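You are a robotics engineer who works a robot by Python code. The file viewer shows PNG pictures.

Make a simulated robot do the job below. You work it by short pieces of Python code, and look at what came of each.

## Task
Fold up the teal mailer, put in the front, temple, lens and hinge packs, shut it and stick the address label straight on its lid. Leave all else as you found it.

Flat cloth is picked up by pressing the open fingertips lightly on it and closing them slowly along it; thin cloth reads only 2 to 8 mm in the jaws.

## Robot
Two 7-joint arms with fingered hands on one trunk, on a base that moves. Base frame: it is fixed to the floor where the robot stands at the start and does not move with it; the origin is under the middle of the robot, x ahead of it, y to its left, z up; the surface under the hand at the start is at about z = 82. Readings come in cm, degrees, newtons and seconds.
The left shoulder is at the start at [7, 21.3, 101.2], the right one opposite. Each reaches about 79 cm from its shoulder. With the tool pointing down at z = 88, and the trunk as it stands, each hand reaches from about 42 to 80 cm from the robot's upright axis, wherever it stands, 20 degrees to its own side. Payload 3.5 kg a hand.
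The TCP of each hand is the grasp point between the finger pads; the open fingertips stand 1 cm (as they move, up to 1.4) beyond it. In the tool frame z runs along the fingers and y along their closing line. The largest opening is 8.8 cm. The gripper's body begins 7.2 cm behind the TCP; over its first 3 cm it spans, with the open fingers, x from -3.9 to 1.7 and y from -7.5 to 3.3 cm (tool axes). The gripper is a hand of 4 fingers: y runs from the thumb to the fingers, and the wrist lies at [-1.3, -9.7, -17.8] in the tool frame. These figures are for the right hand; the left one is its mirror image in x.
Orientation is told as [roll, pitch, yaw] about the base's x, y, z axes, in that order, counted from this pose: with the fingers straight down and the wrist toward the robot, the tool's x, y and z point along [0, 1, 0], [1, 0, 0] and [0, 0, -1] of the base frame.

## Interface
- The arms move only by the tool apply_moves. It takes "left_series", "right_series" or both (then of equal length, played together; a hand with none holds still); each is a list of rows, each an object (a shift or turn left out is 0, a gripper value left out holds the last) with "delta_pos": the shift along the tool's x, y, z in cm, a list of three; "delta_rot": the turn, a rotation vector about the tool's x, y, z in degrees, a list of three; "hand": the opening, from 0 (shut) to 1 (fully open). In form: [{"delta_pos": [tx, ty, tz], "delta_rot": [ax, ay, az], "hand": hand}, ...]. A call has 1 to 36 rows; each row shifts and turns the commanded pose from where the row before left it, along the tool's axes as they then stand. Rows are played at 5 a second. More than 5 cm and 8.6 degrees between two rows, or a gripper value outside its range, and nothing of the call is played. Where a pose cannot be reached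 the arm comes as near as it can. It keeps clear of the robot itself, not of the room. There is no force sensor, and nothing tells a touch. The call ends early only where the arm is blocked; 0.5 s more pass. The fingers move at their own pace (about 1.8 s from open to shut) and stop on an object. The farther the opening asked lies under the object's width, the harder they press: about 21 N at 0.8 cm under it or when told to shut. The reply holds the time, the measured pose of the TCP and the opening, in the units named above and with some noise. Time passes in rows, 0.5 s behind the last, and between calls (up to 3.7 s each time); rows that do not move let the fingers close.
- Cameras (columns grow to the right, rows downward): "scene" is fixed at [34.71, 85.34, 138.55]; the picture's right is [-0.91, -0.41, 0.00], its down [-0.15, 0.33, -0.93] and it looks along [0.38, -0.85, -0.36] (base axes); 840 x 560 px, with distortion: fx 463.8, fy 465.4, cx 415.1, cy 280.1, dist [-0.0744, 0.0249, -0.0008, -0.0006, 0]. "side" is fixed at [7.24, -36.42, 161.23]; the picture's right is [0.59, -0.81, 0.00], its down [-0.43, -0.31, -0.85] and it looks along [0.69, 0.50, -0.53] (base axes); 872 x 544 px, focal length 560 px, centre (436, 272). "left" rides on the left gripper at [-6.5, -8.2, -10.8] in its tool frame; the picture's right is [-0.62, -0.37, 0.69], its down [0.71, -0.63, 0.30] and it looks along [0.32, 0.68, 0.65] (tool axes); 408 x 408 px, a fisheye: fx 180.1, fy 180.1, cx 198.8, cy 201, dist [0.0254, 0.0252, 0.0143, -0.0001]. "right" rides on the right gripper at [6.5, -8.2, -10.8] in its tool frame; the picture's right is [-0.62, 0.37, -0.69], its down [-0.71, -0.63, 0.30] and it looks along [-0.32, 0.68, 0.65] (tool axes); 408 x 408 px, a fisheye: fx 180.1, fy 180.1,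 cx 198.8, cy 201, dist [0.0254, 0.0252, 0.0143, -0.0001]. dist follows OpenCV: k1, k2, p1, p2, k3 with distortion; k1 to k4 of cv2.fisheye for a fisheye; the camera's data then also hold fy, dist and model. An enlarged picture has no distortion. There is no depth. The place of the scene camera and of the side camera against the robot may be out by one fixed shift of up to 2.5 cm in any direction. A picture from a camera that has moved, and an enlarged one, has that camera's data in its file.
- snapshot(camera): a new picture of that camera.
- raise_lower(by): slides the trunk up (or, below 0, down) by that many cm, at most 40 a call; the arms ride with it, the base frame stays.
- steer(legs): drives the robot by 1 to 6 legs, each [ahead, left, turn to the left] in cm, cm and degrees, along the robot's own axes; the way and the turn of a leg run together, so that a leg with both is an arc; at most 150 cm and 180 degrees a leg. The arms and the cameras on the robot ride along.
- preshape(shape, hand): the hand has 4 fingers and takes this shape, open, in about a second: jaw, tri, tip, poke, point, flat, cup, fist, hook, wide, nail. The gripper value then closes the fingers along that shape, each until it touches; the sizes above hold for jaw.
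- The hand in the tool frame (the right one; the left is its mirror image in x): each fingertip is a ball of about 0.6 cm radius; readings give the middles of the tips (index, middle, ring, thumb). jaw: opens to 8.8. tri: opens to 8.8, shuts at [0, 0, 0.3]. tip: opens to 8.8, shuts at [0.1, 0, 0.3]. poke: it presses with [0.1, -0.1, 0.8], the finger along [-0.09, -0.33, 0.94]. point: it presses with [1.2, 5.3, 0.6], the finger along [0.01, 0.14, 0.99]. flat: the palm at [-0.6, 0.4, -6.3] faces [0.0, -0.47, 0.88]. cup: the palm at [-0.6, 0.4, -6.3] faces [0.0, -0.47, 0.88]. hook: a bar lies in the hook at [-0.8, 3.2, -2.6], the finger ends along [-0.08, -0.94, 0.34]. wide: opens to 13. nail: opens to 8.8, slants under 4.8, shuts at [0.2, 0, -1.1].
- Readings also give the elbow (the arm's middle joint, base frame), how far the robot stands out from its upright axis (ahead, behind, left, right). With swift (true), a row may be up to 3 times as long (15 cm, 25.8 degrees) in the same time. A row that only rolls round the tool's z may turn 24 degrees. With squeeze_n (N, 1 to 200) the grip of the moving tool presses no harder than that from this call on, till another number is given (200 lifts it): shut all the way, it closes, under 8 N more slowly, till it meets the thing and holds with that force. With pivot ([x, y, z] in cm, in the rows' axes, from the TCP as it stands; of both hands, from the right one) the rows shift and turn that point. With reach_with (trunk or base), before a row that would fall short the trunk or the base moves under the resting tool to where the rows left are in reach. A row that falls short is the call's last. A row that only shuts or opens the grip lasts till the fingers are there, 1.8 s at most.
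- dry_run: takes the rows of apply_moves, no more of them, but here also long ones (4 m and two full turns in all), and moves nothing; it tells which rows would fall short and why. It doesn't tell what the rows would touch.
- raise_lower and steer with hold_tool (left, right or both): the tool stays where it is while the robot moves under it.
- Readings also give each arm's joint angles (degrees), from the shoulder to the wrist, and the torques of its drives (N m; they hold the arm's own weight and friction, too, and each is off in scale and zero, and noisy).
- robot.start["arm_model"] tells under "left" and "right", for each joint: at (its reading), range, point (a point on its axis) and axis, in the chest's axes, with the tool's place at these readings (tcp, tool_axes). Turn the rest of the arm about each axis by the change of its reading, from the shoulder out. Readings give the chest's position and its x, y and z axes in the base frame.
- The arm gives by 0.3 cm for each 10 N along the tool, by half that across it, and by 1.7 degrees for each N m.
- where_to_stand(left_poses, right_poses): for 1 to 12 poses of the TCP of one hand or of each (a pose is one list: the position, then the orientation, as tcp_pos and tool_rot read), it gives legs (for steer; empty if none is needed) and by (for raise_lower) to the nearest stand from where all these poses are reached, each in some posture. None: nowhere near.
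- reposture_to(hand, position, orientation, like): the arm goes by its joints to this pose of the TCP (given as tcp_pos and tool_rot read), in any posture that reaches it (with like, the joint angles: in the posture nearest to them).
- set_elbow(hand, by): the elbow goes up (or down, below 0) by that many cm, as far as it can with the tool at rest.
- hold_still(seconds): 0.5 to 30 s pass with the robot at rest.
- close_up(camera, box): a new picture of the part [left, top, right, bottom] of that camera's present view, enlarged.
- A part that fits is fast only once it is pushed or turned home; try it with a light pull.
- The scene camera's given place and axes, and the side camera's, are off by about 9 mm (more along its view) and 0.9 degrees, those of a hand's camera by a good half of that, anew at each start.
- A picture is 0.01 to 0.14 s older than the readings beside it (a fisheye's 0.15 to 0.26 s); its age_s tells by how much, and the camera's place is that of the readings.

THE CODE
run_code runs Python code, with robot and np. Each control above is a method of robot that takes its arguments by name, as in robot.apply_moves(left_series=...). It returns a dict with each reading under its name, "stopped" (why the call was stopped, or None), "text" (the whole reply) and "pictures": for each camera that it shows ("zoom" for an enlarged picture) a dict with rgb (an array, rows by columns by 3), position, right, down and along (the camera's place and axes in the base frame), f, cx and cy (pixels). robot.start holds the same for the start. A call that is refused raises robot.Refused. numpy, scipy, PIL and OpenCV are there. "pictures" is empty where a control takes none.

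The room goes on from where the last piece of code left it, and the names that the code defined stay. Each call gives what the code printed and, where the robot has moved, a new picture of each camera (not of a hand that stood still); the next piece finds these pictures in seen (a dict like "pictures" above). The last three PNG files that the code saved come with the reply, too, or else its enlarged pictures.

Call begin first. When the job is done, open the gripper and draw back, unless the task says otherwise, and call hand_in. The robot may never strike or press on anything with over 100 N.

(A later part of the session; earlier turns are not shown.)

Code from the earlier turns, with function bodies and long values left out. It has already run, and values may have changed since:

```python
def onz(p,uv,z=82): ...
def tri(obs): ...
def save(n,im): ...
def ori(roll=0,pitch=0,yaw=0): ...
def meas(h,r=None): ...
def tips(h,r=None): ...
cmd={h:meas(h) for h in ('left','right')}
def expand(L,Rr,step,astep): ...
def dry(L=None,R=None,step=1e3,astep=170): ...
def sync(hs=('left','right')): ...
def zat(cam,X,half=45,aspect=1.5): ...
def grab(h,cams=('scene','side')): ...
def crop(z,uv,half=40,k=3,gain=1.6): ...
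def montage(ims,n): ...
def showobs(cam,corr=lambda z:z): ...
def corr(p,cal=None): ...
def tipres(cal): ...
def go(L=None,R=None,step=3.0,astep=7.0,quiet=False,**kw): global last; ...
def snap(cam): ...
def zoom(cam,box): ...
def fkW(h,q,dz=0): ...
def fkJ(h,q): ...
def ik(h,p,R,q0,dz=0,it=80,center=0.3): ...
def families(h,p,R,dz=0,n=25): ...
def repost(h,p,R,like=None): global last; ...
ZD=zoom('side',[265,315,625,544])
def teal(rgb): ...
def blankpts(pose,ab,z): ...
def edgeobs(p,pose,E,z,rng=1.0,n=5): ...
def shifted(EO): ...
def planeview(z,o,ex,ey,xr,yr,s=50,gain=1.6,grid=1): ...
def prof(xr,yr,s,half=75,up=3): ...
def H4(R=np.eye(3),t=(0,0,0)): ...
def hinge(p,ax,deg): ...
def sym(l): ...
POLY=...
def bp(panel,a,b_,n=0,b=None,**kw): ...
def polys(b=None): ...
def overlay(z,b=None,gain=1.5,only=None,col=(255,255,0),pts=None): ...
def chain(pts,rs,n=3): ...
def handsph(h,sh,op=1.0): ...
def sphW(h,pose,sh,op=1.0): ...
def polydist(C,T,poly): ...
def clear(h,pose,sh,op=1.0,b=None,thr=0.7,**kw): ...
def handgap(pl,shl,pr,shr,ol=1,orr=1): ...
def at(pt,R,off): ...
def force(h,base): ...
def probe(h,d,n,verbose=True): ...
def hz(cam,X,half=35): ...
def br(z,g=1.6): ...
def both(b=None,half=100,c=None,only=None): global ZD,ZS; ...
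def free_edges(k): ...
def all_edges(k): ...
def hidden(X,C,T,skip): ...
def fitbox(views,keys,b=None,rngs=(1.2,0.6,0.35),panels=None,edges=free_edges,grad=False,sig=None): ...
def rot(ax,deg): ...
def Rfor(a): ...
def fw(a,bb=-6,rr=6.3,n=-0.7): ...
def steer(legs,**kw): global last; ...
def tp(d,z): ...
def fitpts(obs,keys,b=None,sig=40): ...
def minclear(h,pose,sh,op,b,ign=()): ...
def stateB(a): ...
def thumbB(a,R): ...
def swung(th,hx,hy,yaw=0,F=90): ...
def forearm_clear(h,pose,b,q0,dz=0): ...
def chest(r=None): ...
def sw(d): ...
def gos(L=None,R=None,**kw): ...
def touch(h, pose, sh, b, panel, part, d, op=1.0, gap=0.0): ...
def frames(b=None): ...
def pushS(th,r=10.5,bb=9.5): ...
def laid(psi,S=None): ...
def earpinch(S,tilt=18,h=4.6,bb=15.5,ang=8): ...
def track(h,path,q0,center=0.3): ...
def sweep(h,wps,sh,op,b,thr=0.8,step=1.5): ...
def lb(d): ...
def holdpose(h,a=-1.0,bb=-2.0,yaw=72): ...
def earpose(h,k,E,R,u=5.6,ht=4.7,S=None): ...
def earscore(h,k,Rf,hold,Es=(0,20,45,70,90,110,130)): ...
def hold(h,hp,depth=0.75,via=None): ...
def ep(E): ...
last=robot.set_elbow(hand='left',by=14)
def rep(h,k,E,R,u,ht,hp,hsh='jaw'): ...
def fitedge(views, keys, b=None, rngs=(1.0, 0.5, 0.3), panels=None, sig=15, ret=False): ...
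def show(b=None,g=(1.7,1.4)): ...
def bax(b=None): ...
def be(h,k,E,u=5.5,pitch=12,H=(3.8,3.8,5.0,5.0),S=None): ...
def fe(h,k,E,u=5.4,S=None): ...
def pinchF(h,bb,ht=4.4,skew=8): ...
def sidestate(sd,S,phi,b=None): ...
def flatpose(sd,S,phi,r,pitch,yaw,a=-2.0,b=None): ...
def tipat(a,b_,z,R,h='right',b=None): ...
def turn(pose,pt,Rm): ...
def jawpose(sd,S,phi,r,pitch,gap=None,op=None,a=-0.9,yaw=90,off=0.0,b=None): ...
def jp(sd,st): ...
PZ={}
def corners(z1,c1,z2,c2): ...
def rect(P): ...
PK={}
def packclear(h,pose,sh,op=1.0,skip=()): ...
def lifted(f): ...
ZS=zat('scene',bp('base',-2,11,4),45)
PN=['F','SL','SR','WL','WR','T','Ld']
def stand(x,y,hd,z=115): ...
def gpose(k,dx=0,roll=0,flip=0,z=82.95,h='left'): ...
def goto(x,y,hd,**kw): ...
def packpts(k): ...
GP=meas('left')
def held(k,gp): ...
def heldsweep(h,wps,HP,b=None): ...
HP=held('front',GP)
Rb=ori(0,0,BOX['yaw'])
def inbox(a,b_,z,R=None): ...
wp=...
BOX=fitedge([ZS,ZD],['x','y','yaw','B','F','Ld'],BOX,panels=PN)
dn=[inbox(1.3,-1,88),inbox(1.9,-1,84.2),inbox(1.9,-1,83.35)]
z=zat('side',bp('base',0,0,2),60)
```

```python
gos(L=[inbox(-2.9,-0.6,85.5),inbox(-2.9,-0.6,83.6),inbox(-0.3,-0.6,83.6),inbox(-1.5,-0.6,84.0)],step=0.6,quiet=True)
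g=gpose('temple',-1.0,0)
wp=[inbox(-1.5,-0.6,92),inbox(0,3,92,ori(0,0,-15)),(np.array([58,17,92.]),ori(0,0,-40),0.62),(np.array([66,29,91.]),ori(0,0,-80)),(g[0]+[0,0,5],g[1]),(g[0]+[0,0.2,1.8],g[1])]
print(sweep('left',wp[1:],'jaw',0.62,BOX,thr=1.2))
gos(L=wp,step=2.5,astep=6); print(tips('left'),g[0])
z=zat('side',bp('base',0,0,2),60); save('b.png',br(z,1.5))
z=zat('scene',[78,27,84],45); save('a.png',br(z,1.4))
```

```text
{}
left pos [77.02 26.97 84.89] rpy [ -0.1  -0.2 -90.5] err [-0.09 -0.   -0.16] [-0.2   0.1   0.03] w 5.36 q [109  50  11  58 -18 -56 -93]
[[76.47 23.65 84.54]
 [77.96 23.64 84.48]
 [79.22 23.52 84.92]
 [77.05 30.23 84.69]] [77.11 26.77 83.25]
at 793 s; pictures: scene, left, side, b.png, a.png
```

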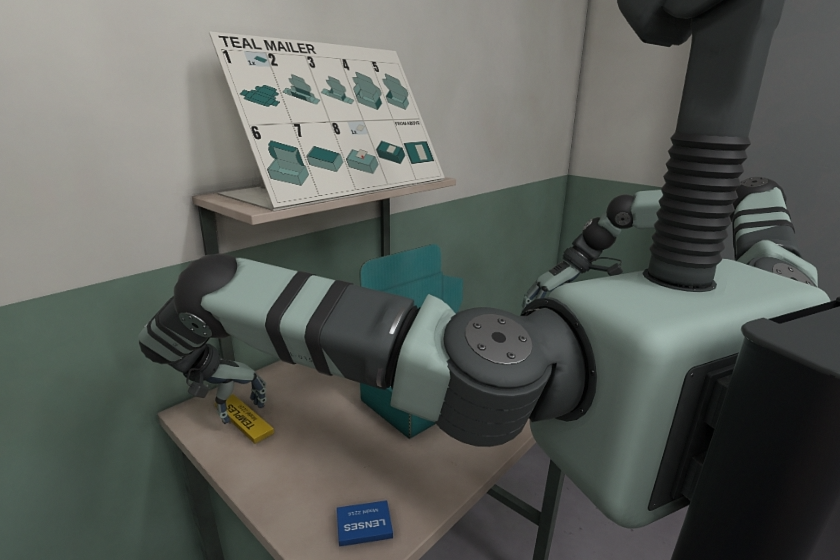

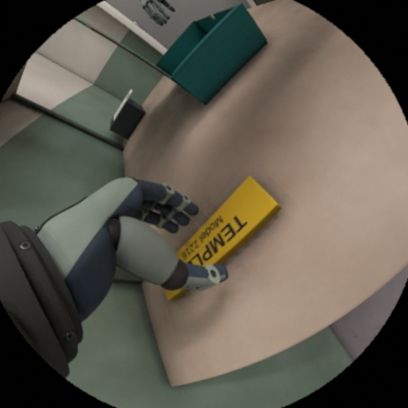

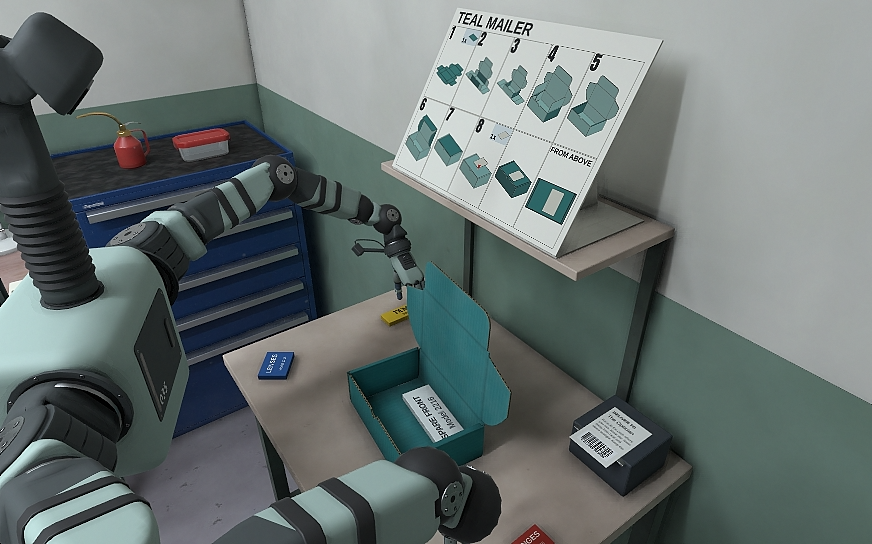

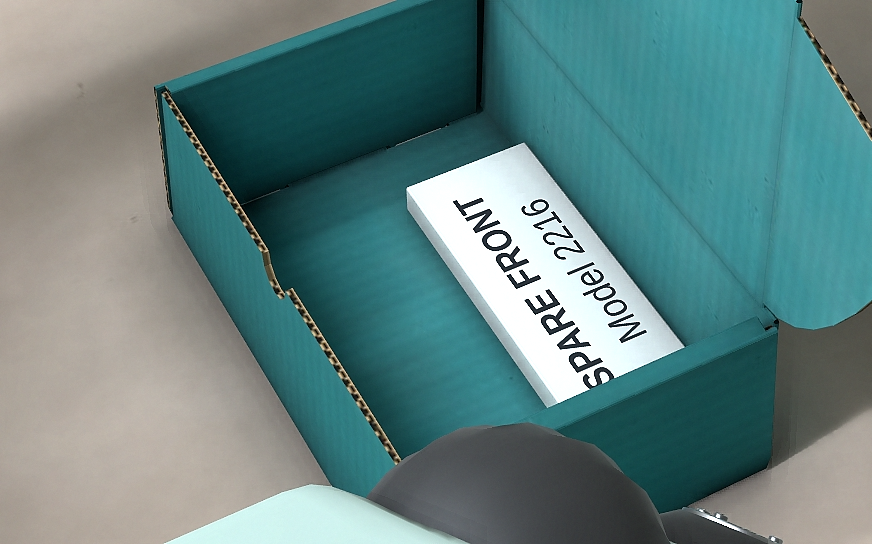

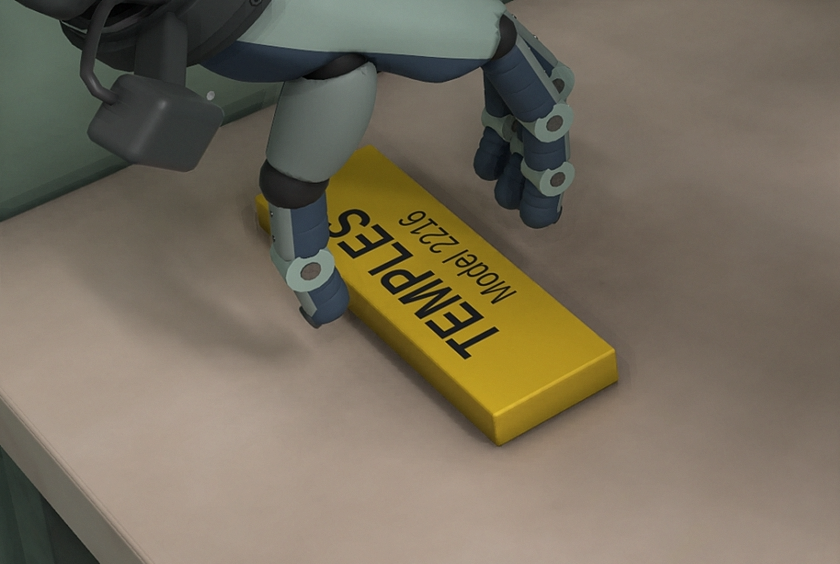

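```python
def descend(h,ztip,dxy=(0,0)):
    K=h[0].upper()
    dz=ztip-tips(h)[[0,1,3],2].mean()
    go(**{K:[(cmd[h][0]+[dxy[0],dxy[1],dz+0.15],None)]},step=0.6,quiet=True)
    dz=ztip-tips(h)[[0,1,3],2].mean()
    if dz<-0.1: go(**{K:[(cmd[h][0]+[0,0,dz*0.8],None)]},quiet=True)
    print(tips(h))
descend('left',82.83,(0,-0.15))
go(L=[(None,None,0.0),(None,None,0.0)],squeeze_n=10); print(last['left_fingertips'])
GP=meas('left'); HP=held('temple',GP)
gos(L=[(cmd['left'][0]+[0,0,1.5],None),(cmd['left'][0]+[-2,1,5],None)],step=0.8)
z=zat('scene',[76,27,86],50); save('a.png',br(z,1.4))
assert 3.2<last['left_grip_width']<4.2
wp=[(np.array([66,30,91.]),ori(0,0,-75)),(np.array([58,17,92.]),ori(0,0,-40)),inbox(0,3,92,ori(0,0,-15)),inbox(-1.5,-1,92)]
dn=[inbox(-2.3,-1,88),inbox(-2.5,-1,84.2),inbox(-2.5,-1,83.4)]
print(heldsweep('left',wp+dn,HP),sweep('left',wp+dn,'jaw',0.52,BOX,thr=1.0))
gos(L=wp,step=2.5,astep=6)
z=zat('side',bp('base',0,0,4),70); save('b.png',br(z,1.5))
```

```text
[[76.58 23.44 82.74]
 [78.07 23.42 82.68]
 [79.33 23.3  83.12]
 [77.17 30.01 82.89]]
left pos [77.13 26.77 83.11] rpy [ -0.1  -0.2 -90.5] err [ 0.02 -0.06 -0.19] [-0.2   0.1   0.03] w 3.43 q [105  49  14  56 -19 -56 -93]
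[[-0.55, 2.29, 0.36], [1.03, 2.25, 0.27], [2.41, 2.18, -0.01], [-0.03, -2.45, 0.17]]
left pos [75.22 27.86 88.23] rpy [ -0.1  -0.2 -90.5] err [ 0.11  0.04 -0.07] [-0.2   0.1   0.03] w 3.45 q [123  50   1  69 -18 -54 -94]
{'base': -0.0, 'F': 1.6, 'IL': 1.3} {'thumb-F': 0.6, 'index-base': 0.2, 'mid-base': 0.2, 'ring f-base': 0.2, 'thumb-base': 0.2, 'index-table': 0.3, 'mid-table': 0.3, 'ring f-table': 0.3, 'thumb-table': 0.4}
left pos [55.91 -4.27 91.99] rpy [ 0.3 -0.1 -7.1] err [-0.08  0.08 -0.01] [ 0.29 -0.14 -0.03] w 3.47 q [140 -13  36 118  42   5  45]
at 808 s; pictures: scene, left, side, a.png, b.png
```

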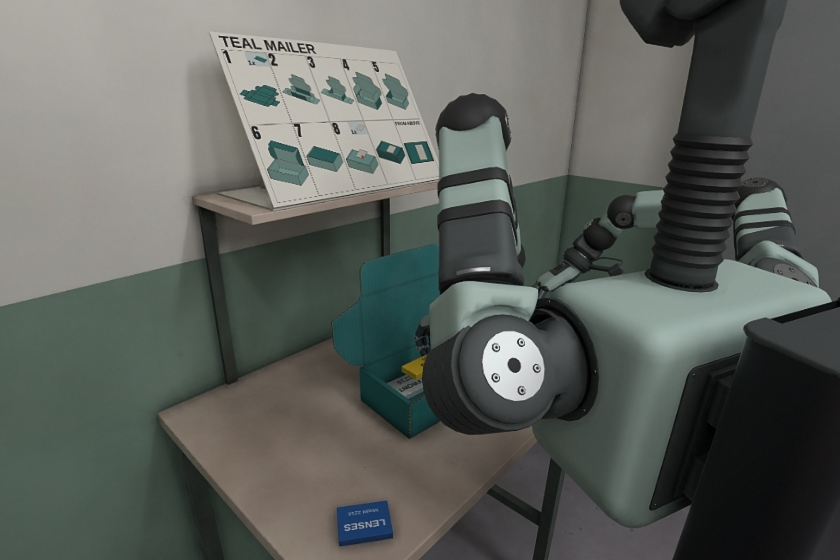

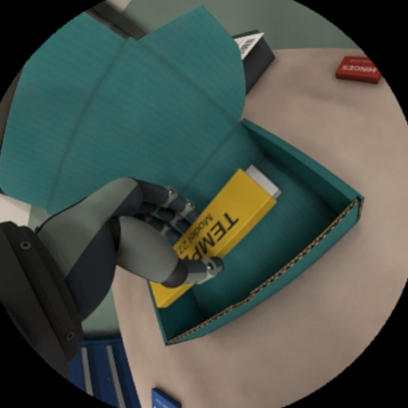

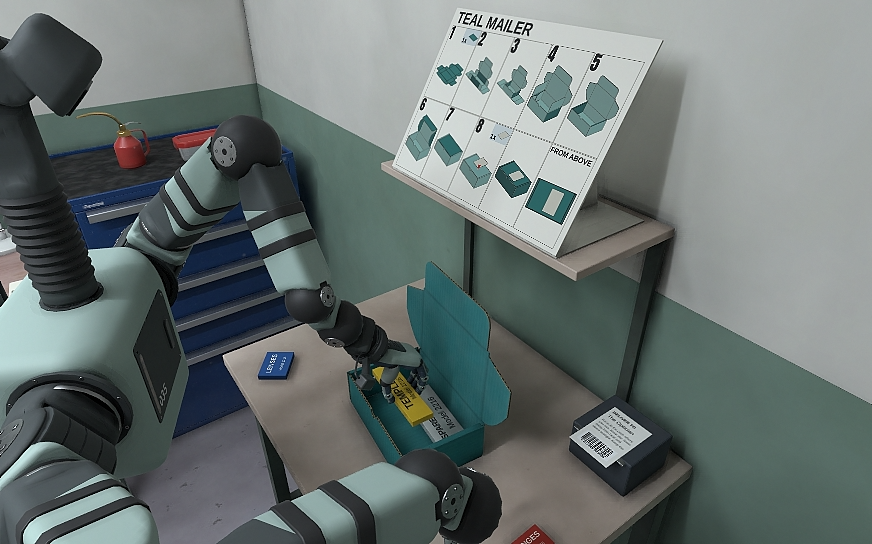

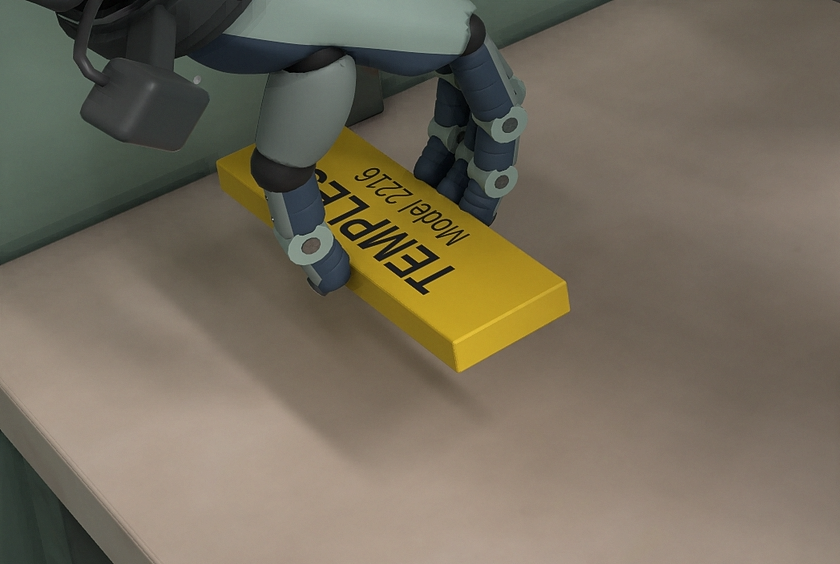

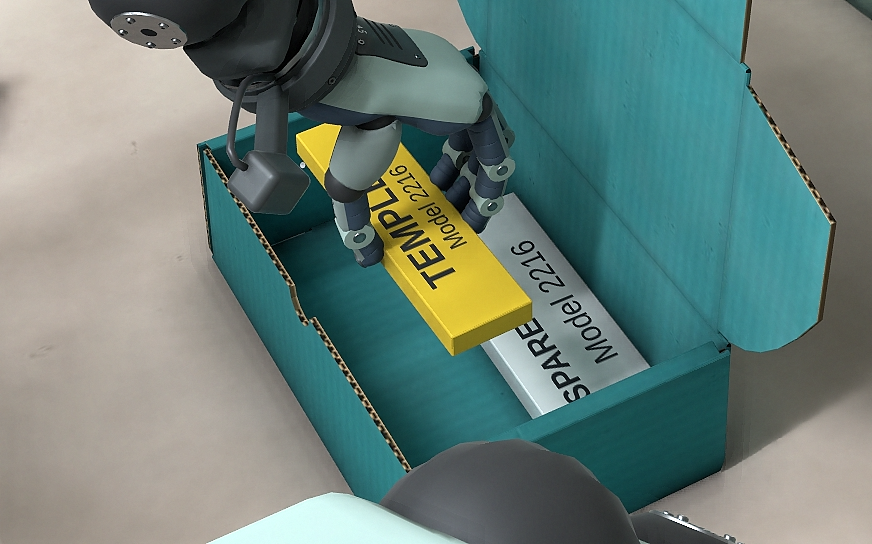

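```python
def tobox(X,b=None): T=frames(b)['base']; return T[:3,:3].T@(np.asarray(X)-T[:3,3])
print([tobox(onz(corr(z),np.array(u,float),83.6)) for u in [(515,194),(650,365),(543,413)]])
dn=[inbox(-2.3,-1,88),inbox(-2.45,-1,84.2),inbox(-2.45,-1,83.5)]
gos(L=dn,step=1.2)
go(L=[(None,None,0.5),(None,None,0.5)],squeeze_n=200); 
gos(L=[inbox(-2.45,-1,85.5),inbox(-1.5,-1,92)],step=1.5,quiet=True)
wp=[inbox(0,3,92,ori(0,0,-15)),(np.array([58,17,92.]),ori(0,0,-40),0.85)]
gos(L=wp,step=2.5,astep=6)
z=zat('side',bp('base',0,0,2),60); save('b.png',br(z,1.5))
```

```text
[array([7.42, 7.04, 1.31]), array([ 7.41, -6.1 ,  1.31]), array([ 1.68, -6.14,  1.31])]
left pos [55.07 -4.47 83.48] rpy [ 0.3 -0.1 -7.1] err [ 0.02 -0.24 -0.02] [ 0.29 -0.14 -0.03] w 3.47 q [120 -13  38 112  53  17  46]
left pos [54.99 -4.4  83.61] rpy [ 0.3 -0.1 -7.1] err [-0.05 -0.17  0.11] [ 0.29 -0.14 -0.03] w 4.35 q [120 -13  38 113  53  17  46]
left pos [58.02 16.81 91.95] rpy [  0.2   0.1 -39.7] err [ 0.02 -0.19 -0.05] [ 0.22 -0.05  0.3 ] w 7.44 q [158  57   6 141  28  21 -48]
at 820 s; pictures: scene, left, side, b.png
```

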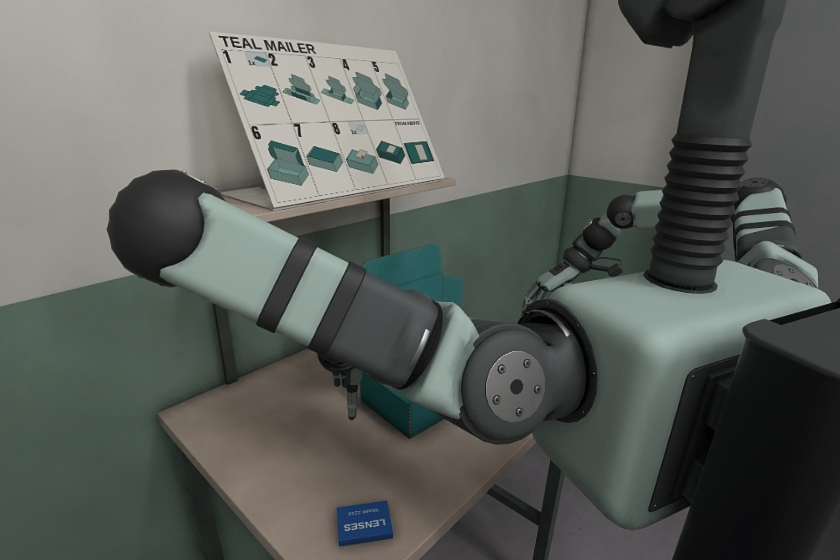

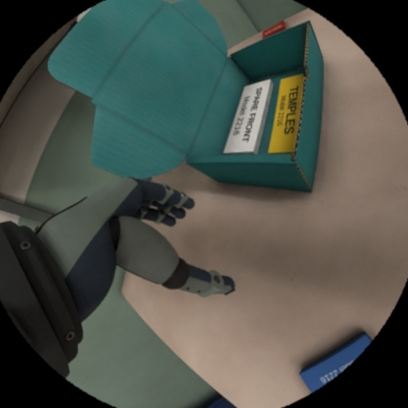

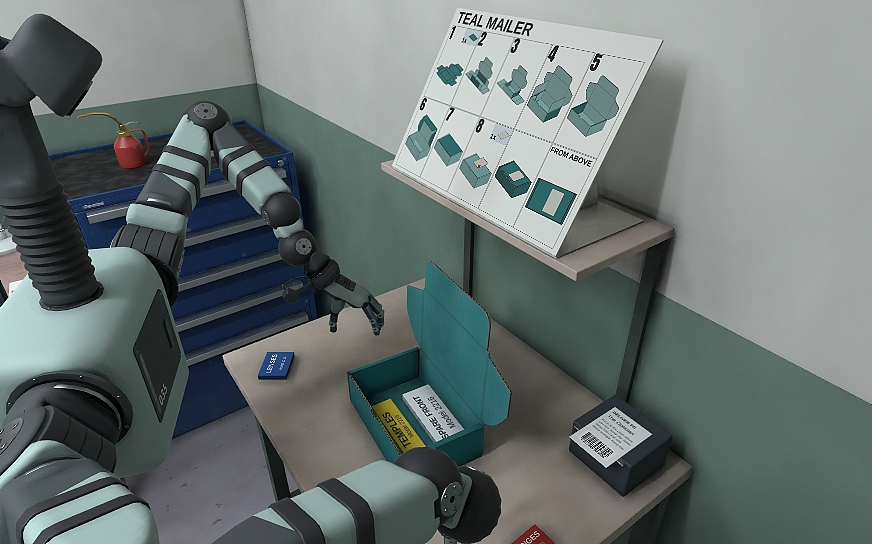

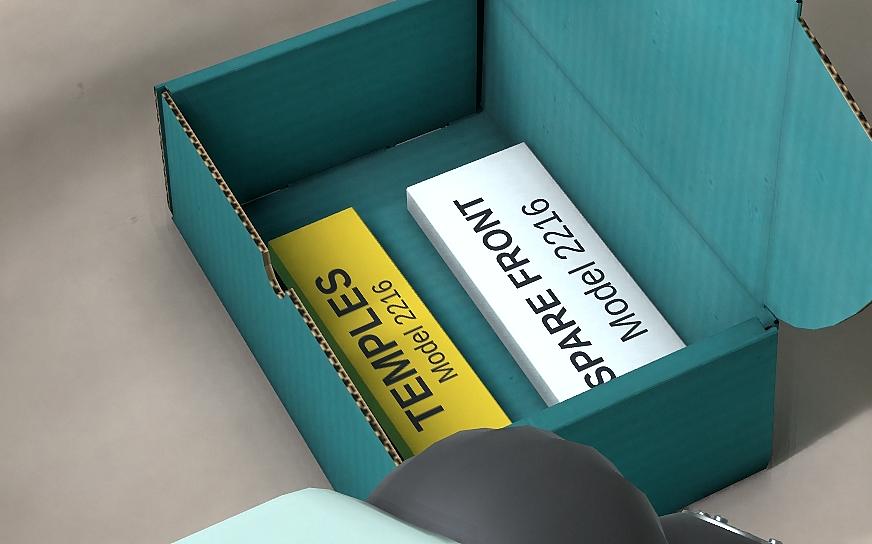

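```python
goto(1.0,0,0)
g=gpose('lens',-0.6,0)
gos(L=[(g[0]+[0,0,6],g[1],0.82),(g[0]+[0,0,1.8],g[1])],step=2.5,astep=6); print(tips('left'),g[0])
z=zat('scene',[44,27,84],50); save('a.png',br(z,1.4))
PZ['Hs']=zat('scene',[59,-33,83],16); PZ['Hd']=zat('side',[59,-33,83],30); save('b.png',br(PZ['Hs'],1.4)); save('c.png',br(PZ['Hd'],1.4))
```

```text
None [11.29, 31.93, -17.5] [  1.13   0.27 114.66]
left pos [40.31 26.62 92.01] rpy [  0.    0.2 -14.1] err [0.07 0.15 0.02] [ 0.09  0.14 -0.02] w 7.44 q [158  57   6 141  28  21 -48]
right pos [ 49.97 -21.43  94.77] rpy [ 0.3  0.2 76.1] err [-0.11 -0.07  0.06] [-0.02  0.08 -0.16] w 8.07 q [ 121   54   51   98   39  -34 -110]

left pos [43.67 26.62 84.96] rpy [  0.2  -0.1 -37. ] err [-0.12  0.09 -0.09] [ 0.1  -0.2  -0.18] w 7.25 q [136  59  10 123  10   7 -81]
[[46.83 23.71 84.62]
 [47.7  24.81 84.69]
 [48.48 25.9  84.92]
 [40.28 29.19 84.84]] [43.79 26.53 83.25]
at 830 s; pictures: scene, right, left, side, a.png, b.png, c.png
```

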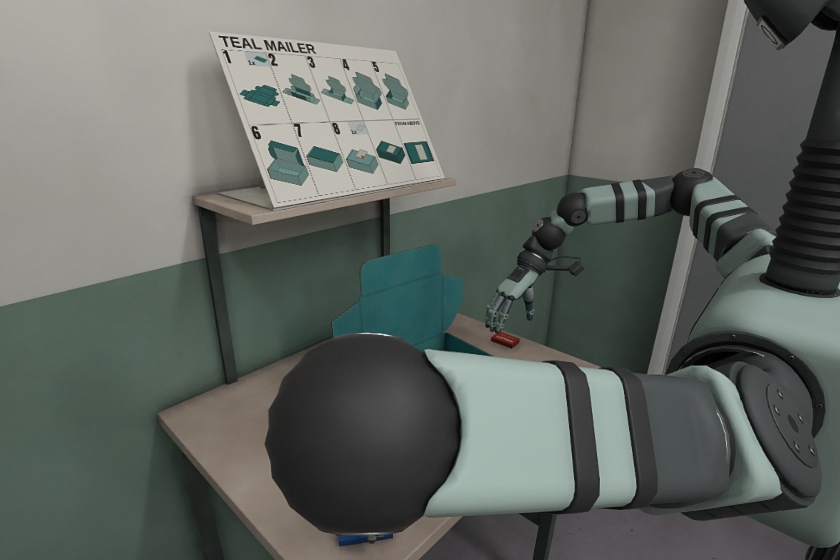

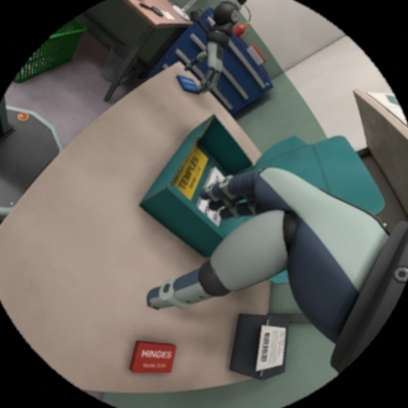

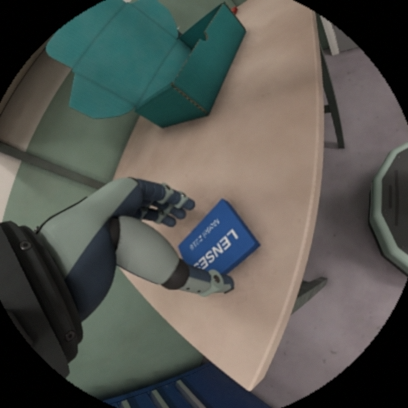

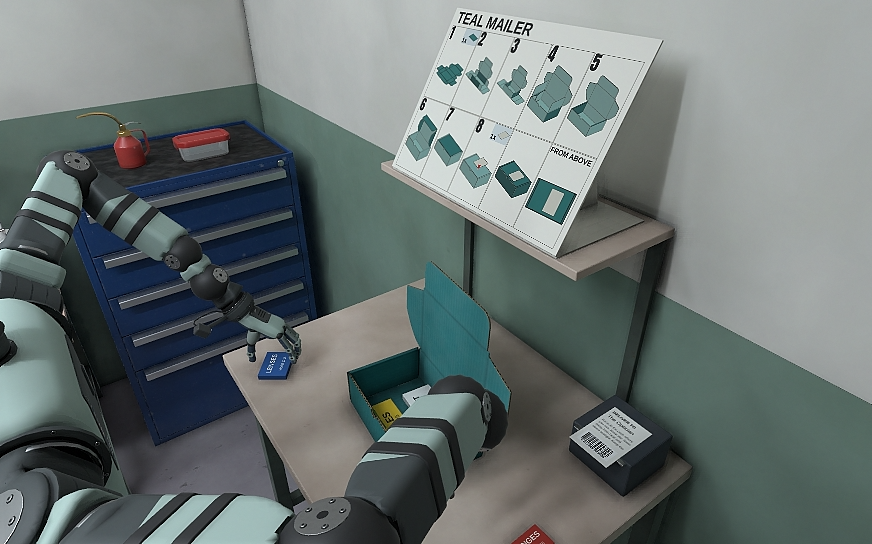

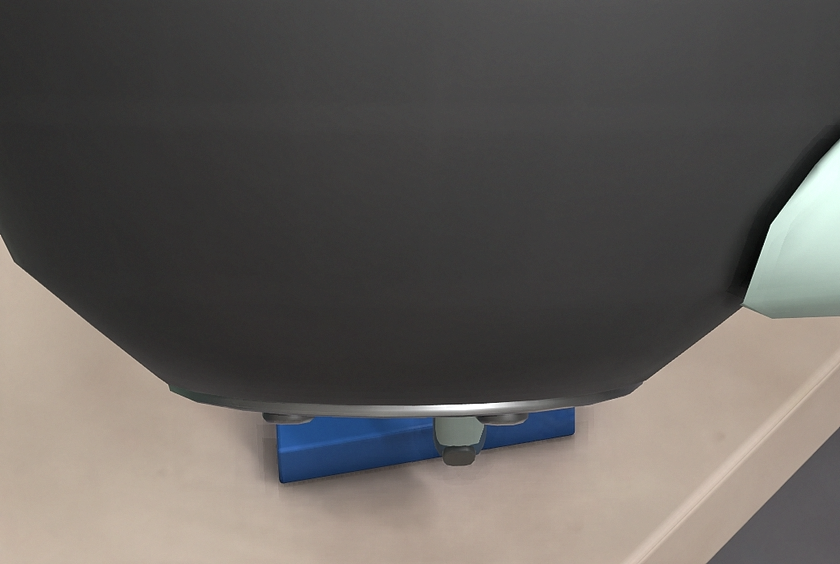

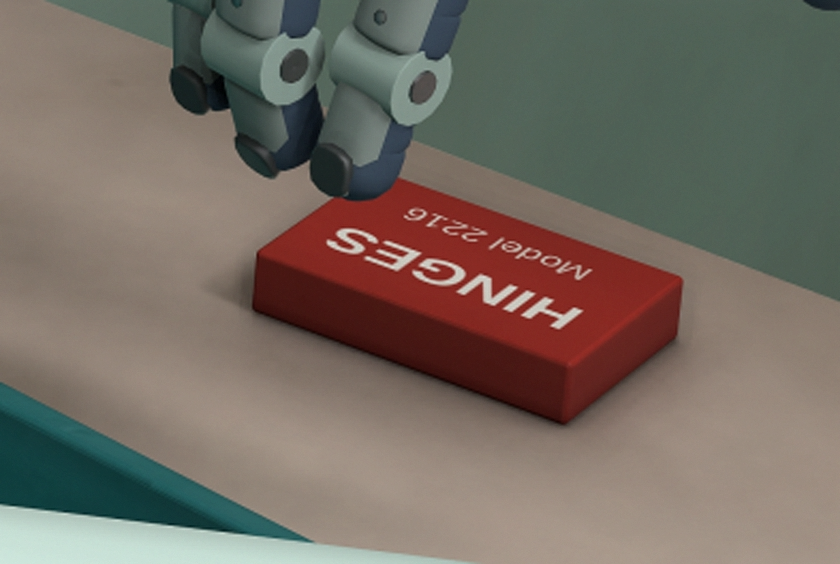

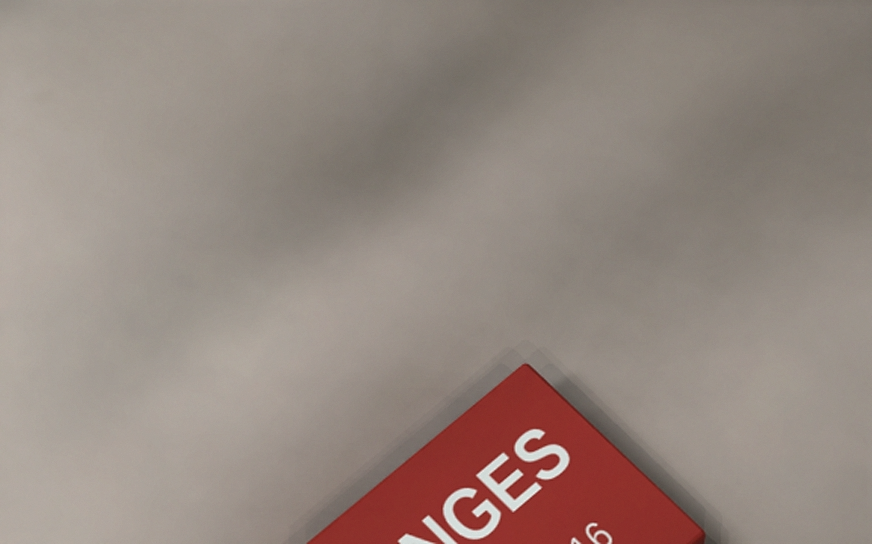

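```python
X,e=tri([(corr(PZ['Hs']),np.array([258,252.])),(corr(PZ['Hd']),np.array([526,363.]))]); print(X,e)
zt=X[2]; A=onz(corr(PZ['Hs']),np.array([568,366.]),zt); Bq=onz(corr(PZ['Hs']),np.array([683,279.]),zt); Cq=onz(corr(PZ['Hd']),np.array([704,537.]),zt)
print(A,Bq,Cq,onz(corr(PZ['Hs']),np.array([564,423.]),82.1))
PK['hinge']=rect(np.array([Bq,Cq,X,A]))
gos(R=[(np.array([50,-31,94.]),ori(0,0,76))],quiet=True)
descend('left',82.83,(0.1,-0.1))
go(L=[(None,None,0.0),(None,None,0.0)],squeeze_n=10); print(last['left_fingertips'])
GP=meas('left'); HP=held('lens',GP)
gos(L=[(cmd['left'][0]+[0,0,1.5],None),(cmd['left'][0]+[2,-1,7],None)],step=0.8)
assert 5.0<last['left_grip_width']<6.0
wp=[(np.array([52,14,92.5]),ori(0,0,-25)),inbox(0.5,2.7,92.5)]
dn=[inbox(1.1,2.7,88),inbox(1.1,2.7,84.7)]
print(heldsweep('left',wp+dn,HP),sweep('left',wp+dn,'jaw',0.75,BOX,thr=1.0))
gos(L=wp,step=2.5,astep=6)
z=zat('side',bp('base',0,0,4),70); save('b.png',br(z,1.5))
```

```text
[ 61.25 -31.53  83.26] [0.03, 0.03]
[ 55.32 -31.71  83.26] [ 55.45 -35.66  83.26] [ 61.39 -35.48  83.26] [ 55.37 -31.88  82.1 ]
{'c': array([ 58.35, -33.6 ,  83.26]), 'L': 5.937974135282586, 'W': 3.947247757350005, 'yaw': 1.725863883962712, 'top': 83.26092335175312}
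[[47.21 23.39 82.85]
 [48.08 24.49 82.92]
 [48.86 25.58 83.15]
 [40.65 28.87 83.11]]
left pos [44.   26.31 83.16] rpy [  0.1   0.1 -37. ] err [ 0.11 -0.12  0.07] [ 0.14  0.02 -0.18] w 5.37 q [130  57  12 121   7   8 -82]
[[-0.54, 3.27, 0.39], [1.04, 3.3, 0.26], [2.35, 3.22, 0.01], [-0.11, -3.25, 0.23]]
left pos [45.9  25.31 90.08] rpy [  0.1   0.1 -37. ] err [ 0.01 -0.11 -0.01] [ 0.14  0.02 -0.18] w 5.36 q [142  55  15 122  16   2 -73]
{'base': 1.2, 'F': 1.8, 'IL': 1.7} {}
left pos [58.57 -0.92 92.57] rpy [ 0.1  0.3 -7.1] err [0.15 0.   0.07] [ 0.14  0.29 -0.04] w 5.37 q [120  -3  46  86  41   3  -6]
at 844 s; pictures: scene, right, left, side, b.png
```

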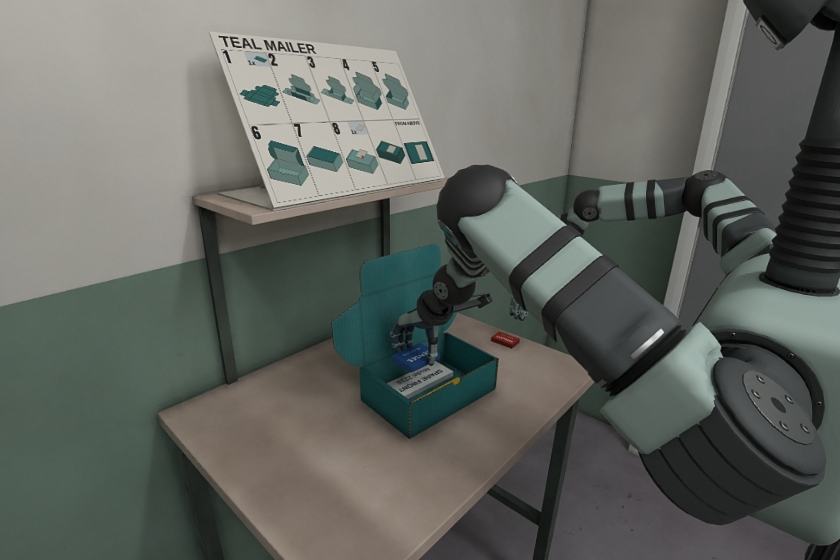

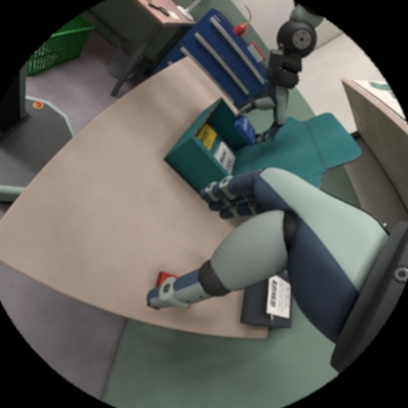

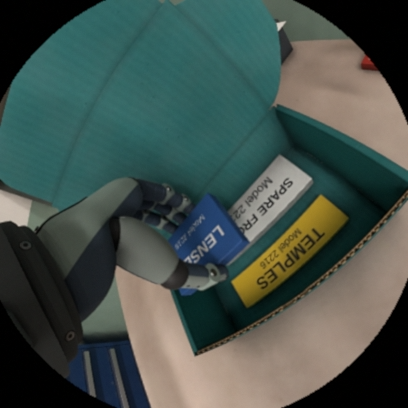

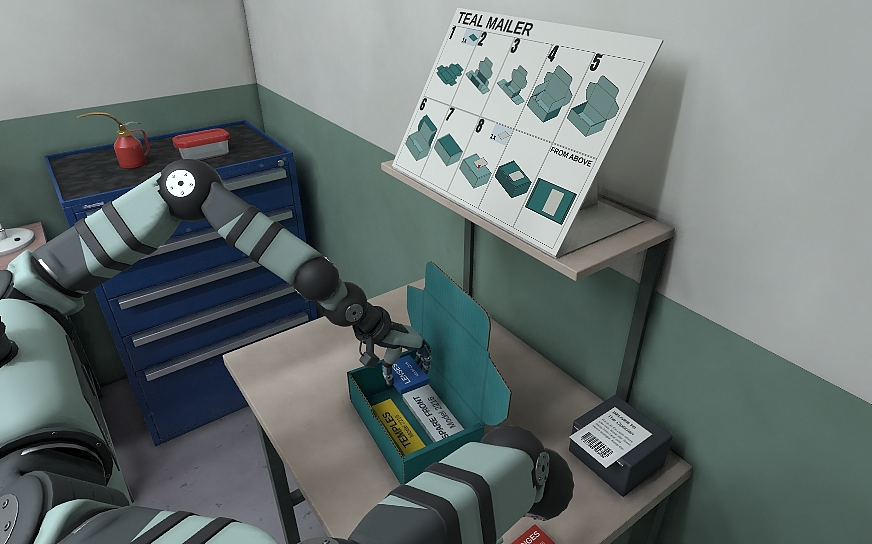

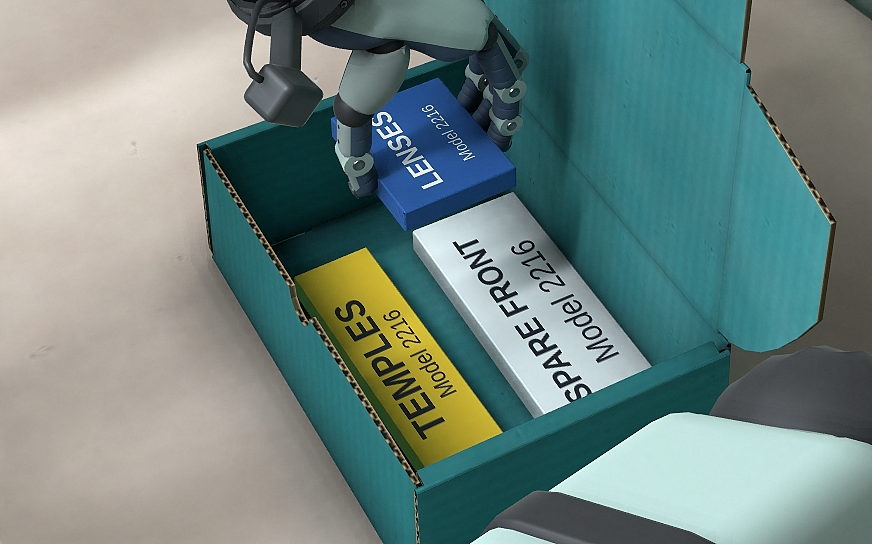

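```python
gos(L=[inbox(0.6,2.5,88),inbox(0.6,2.5,85.3),inbox(0.6,2.5,84.7)],step=1.0)
go(L=[(None,None,0.76),(None,None,0.76)],squeeze_n=200,quiet=True)
gos(L=[inbox(0.6,2.5,87),inbox(0.3,2.5,92.5),(np.array([50,16,94.]),ori(0,0,-30),1.0),(np.array([46,27,94.]),ori(0,0,-40))],step=2.5,quiet=True)
g=gpose('hinge',-0.6,0,flip=180)
gos(R=[(g[0]+[0,0,6],g[1],0.62),(g[0]+[0,0,1.8],g[1])],step=2.5,astep=6); print(tips('right'),g[0])
z=zat('scene',[58,-33,84],22); save('a.png',br(z,1.4))
z=zat('side',bp('base',0,0,2),60); save('b.png',br(z,1.5))
```

```text
left pos [58.37 -1.17 84.84] rpy [ 0.1  0.1 -7.2] err [-0.13 -0.04  0.14] [ 0.11  0.09 -0.13] w 5.38 q [111  -6  41  82  37  10  -6]
right pos [ 57.69 -33.71  84.89] rpy [ 0.1  0.2 91.5] err [-0.06 -0.1  -0.16] [-0.2   0.09 -0.23] w 5.38 q [  96   34   36   40   22  -73 -135]
[[ 57.08 -30.5   84.56]
 [ 58.46 -30.25  84.53]
 [ 59.92 -30.28  84.93]
 [ 57.8  -37.    84.67]] [ 57.75 -33.61  83.25]
at 857 s; pictures: scene, right, left, side, a.png, b.png
```

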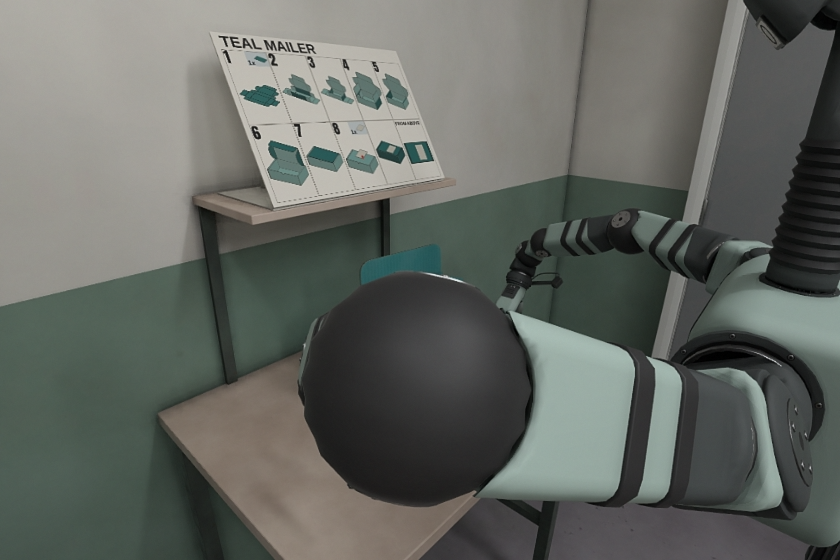

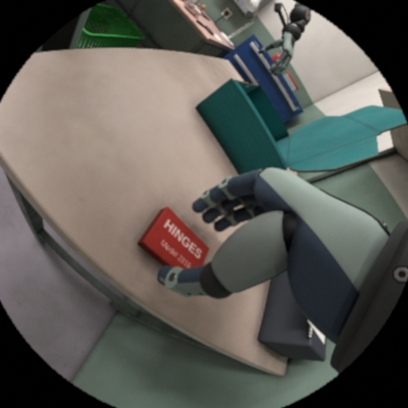

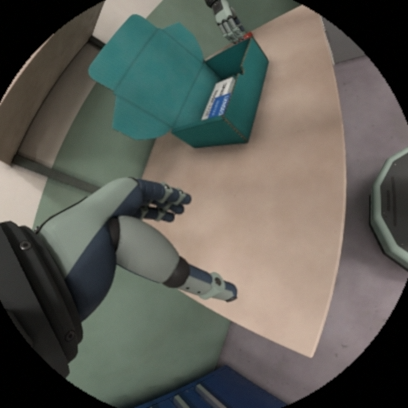

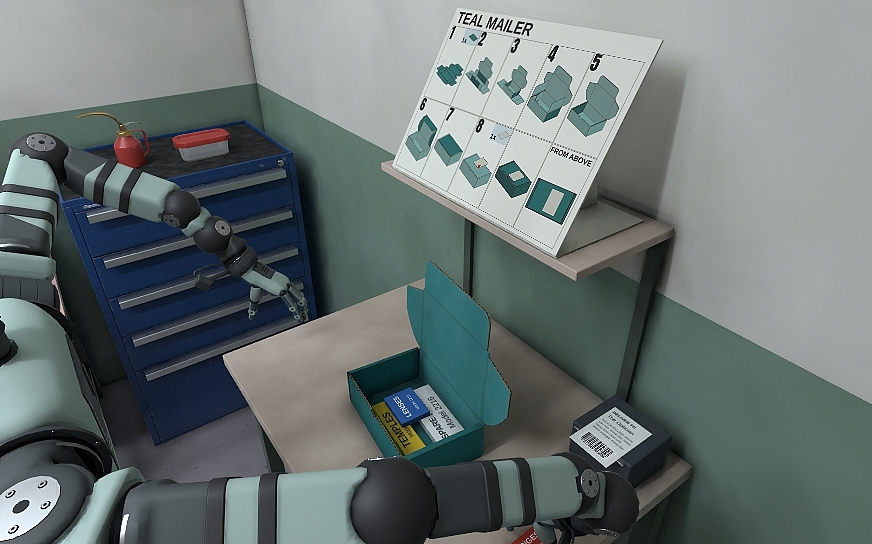

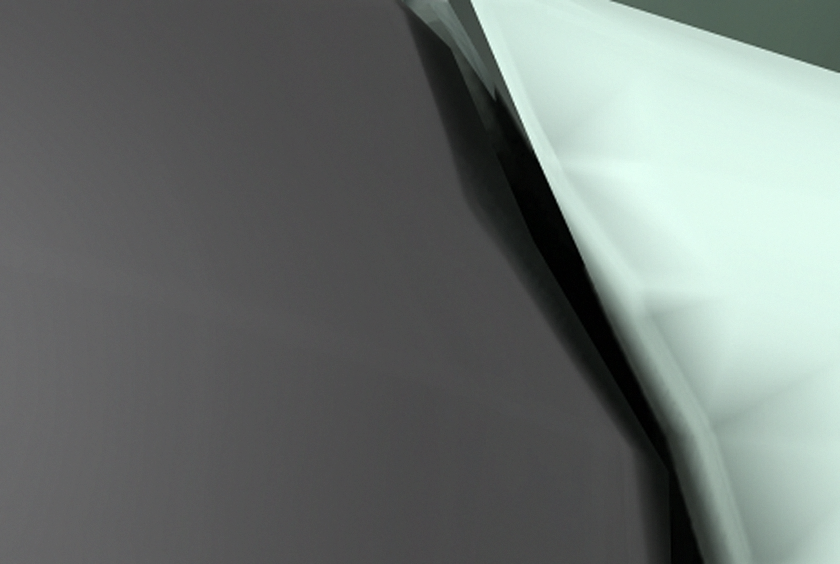

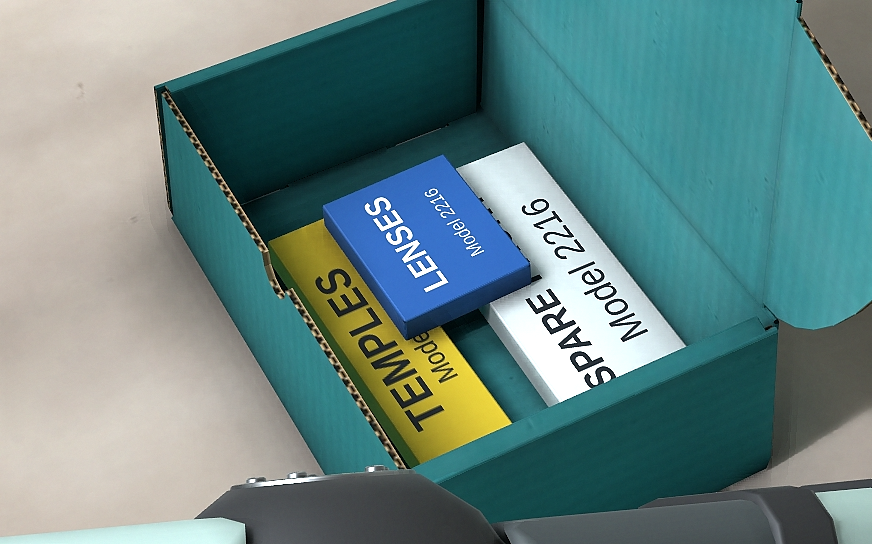

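```python
descend('right',82.83,(0,0.08))
go(R=[(None,None,0.0),(None,None,0.0)],squeeze_n=10); print(last['right_fingertips'])
GP=meas('right'); HP=held('hinge',GP)
gos(R=[(cmd['right'][0]+[0,0,1.5],None),(cmd['right'][0]+[-1,1,8],None)],step=1.0)
assert 3.2<last['right_grip_width']<4.2
Rh=ori(0,0,BOX['yaw']+90+0)
wp=[inbox(-1,-15,92.5,Rh),inbox(-0.2,-5.2,92.5,Rh)]; dn=[inbox(-0.1,-5.2,88,Rh),inbox(-0.1,-5.2,85.3,Rh),inbox(-0.1,-5.2,84.75,Rh)]
print(heldsweep('right',wp+dn,HP),sweep('right',wp+dn,'jaw',0.55,BOX,thr=1.0))
gos(R=wp,step=2.5); gos(R=dn,step=1.0)
go(R=[(None,None,0.52),(None,None,0.52)],squeeze_n=200,quiet=True)
gos(R=[inbox(-0.1,-5.2,87,Rh),inbox(-0.5,-5.2,92.5,Rh),(np.array([46,-30,94.]),ori(0,0,50),1.0)],step=2.5,quiet=True)
both(half=75); BOX=fitedge([ZS,ZD],['x','y','yaw','B','F','Ld'],BOX,panels=PN); save('b.png',br(ZD,1.5))
zi=zat('side',[78,0,135],110); 
zi=zoom('side',[380,0,680,270]); save('a.png',br(zi,1.2))
```

```text
[[ 57.08 -30.3   82.88]
 [ 58.53 -30.14  82.93]
 [ 59.93 -30.09  83.25]
 [ 57.79 -36.8   82.99]]
right pos [ 57.69 -33.51  83.22] rpy [ 0.1  0.2 91.4] err [-0.06  0.02 -0.02] [-0.2   0.09 -0.33] w 3.56 q [  93   33   38   36   26  -74 -140]
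[[0.55, 2.24, 0.28], [-0.85, 2.27, 0.26], [-2.41, 2.27, 0.15], [0.07, -2.45, 0.21]]
right pos [ 56.6  -32.52  91.25] rpy [ 0.1  0.2 91.9] err [-0.15  0.01  0.01] [-0.2   0.09  0.17] w 3.49 q [ 108   37   35   52   32  -71 -139]
{'base': 1.2, 'IR': 1.7} {}
right pos [56.63 -8.71 92.69] rpy [ 0.2 -0.1 83.1] err [-0.14 -0.03  0.19] [0.12 0.19 0.09] w 3.5 q [ 106   29   62   77   36  -36 -108]
right pos [56.79 -8.68 84.76] rpy [ 0.2 -0.1 83.1] err [-0.08  0.01  0.01] [0.12 0.19 0.09] w 3.29 q [  97   27   58   72   29  -33 -111]
{'x': 57.8, 'y': -3.6, 'yaw': -7.1, 'B': 88.7, 'F': 90.5, 'Ld': -2.2} F:22/22 SL:8/8 SR:11/11 WL:3/3 WR:20/20 T:5/5
at 881 s; pictures: scene, right, side, b.png, a.png
```

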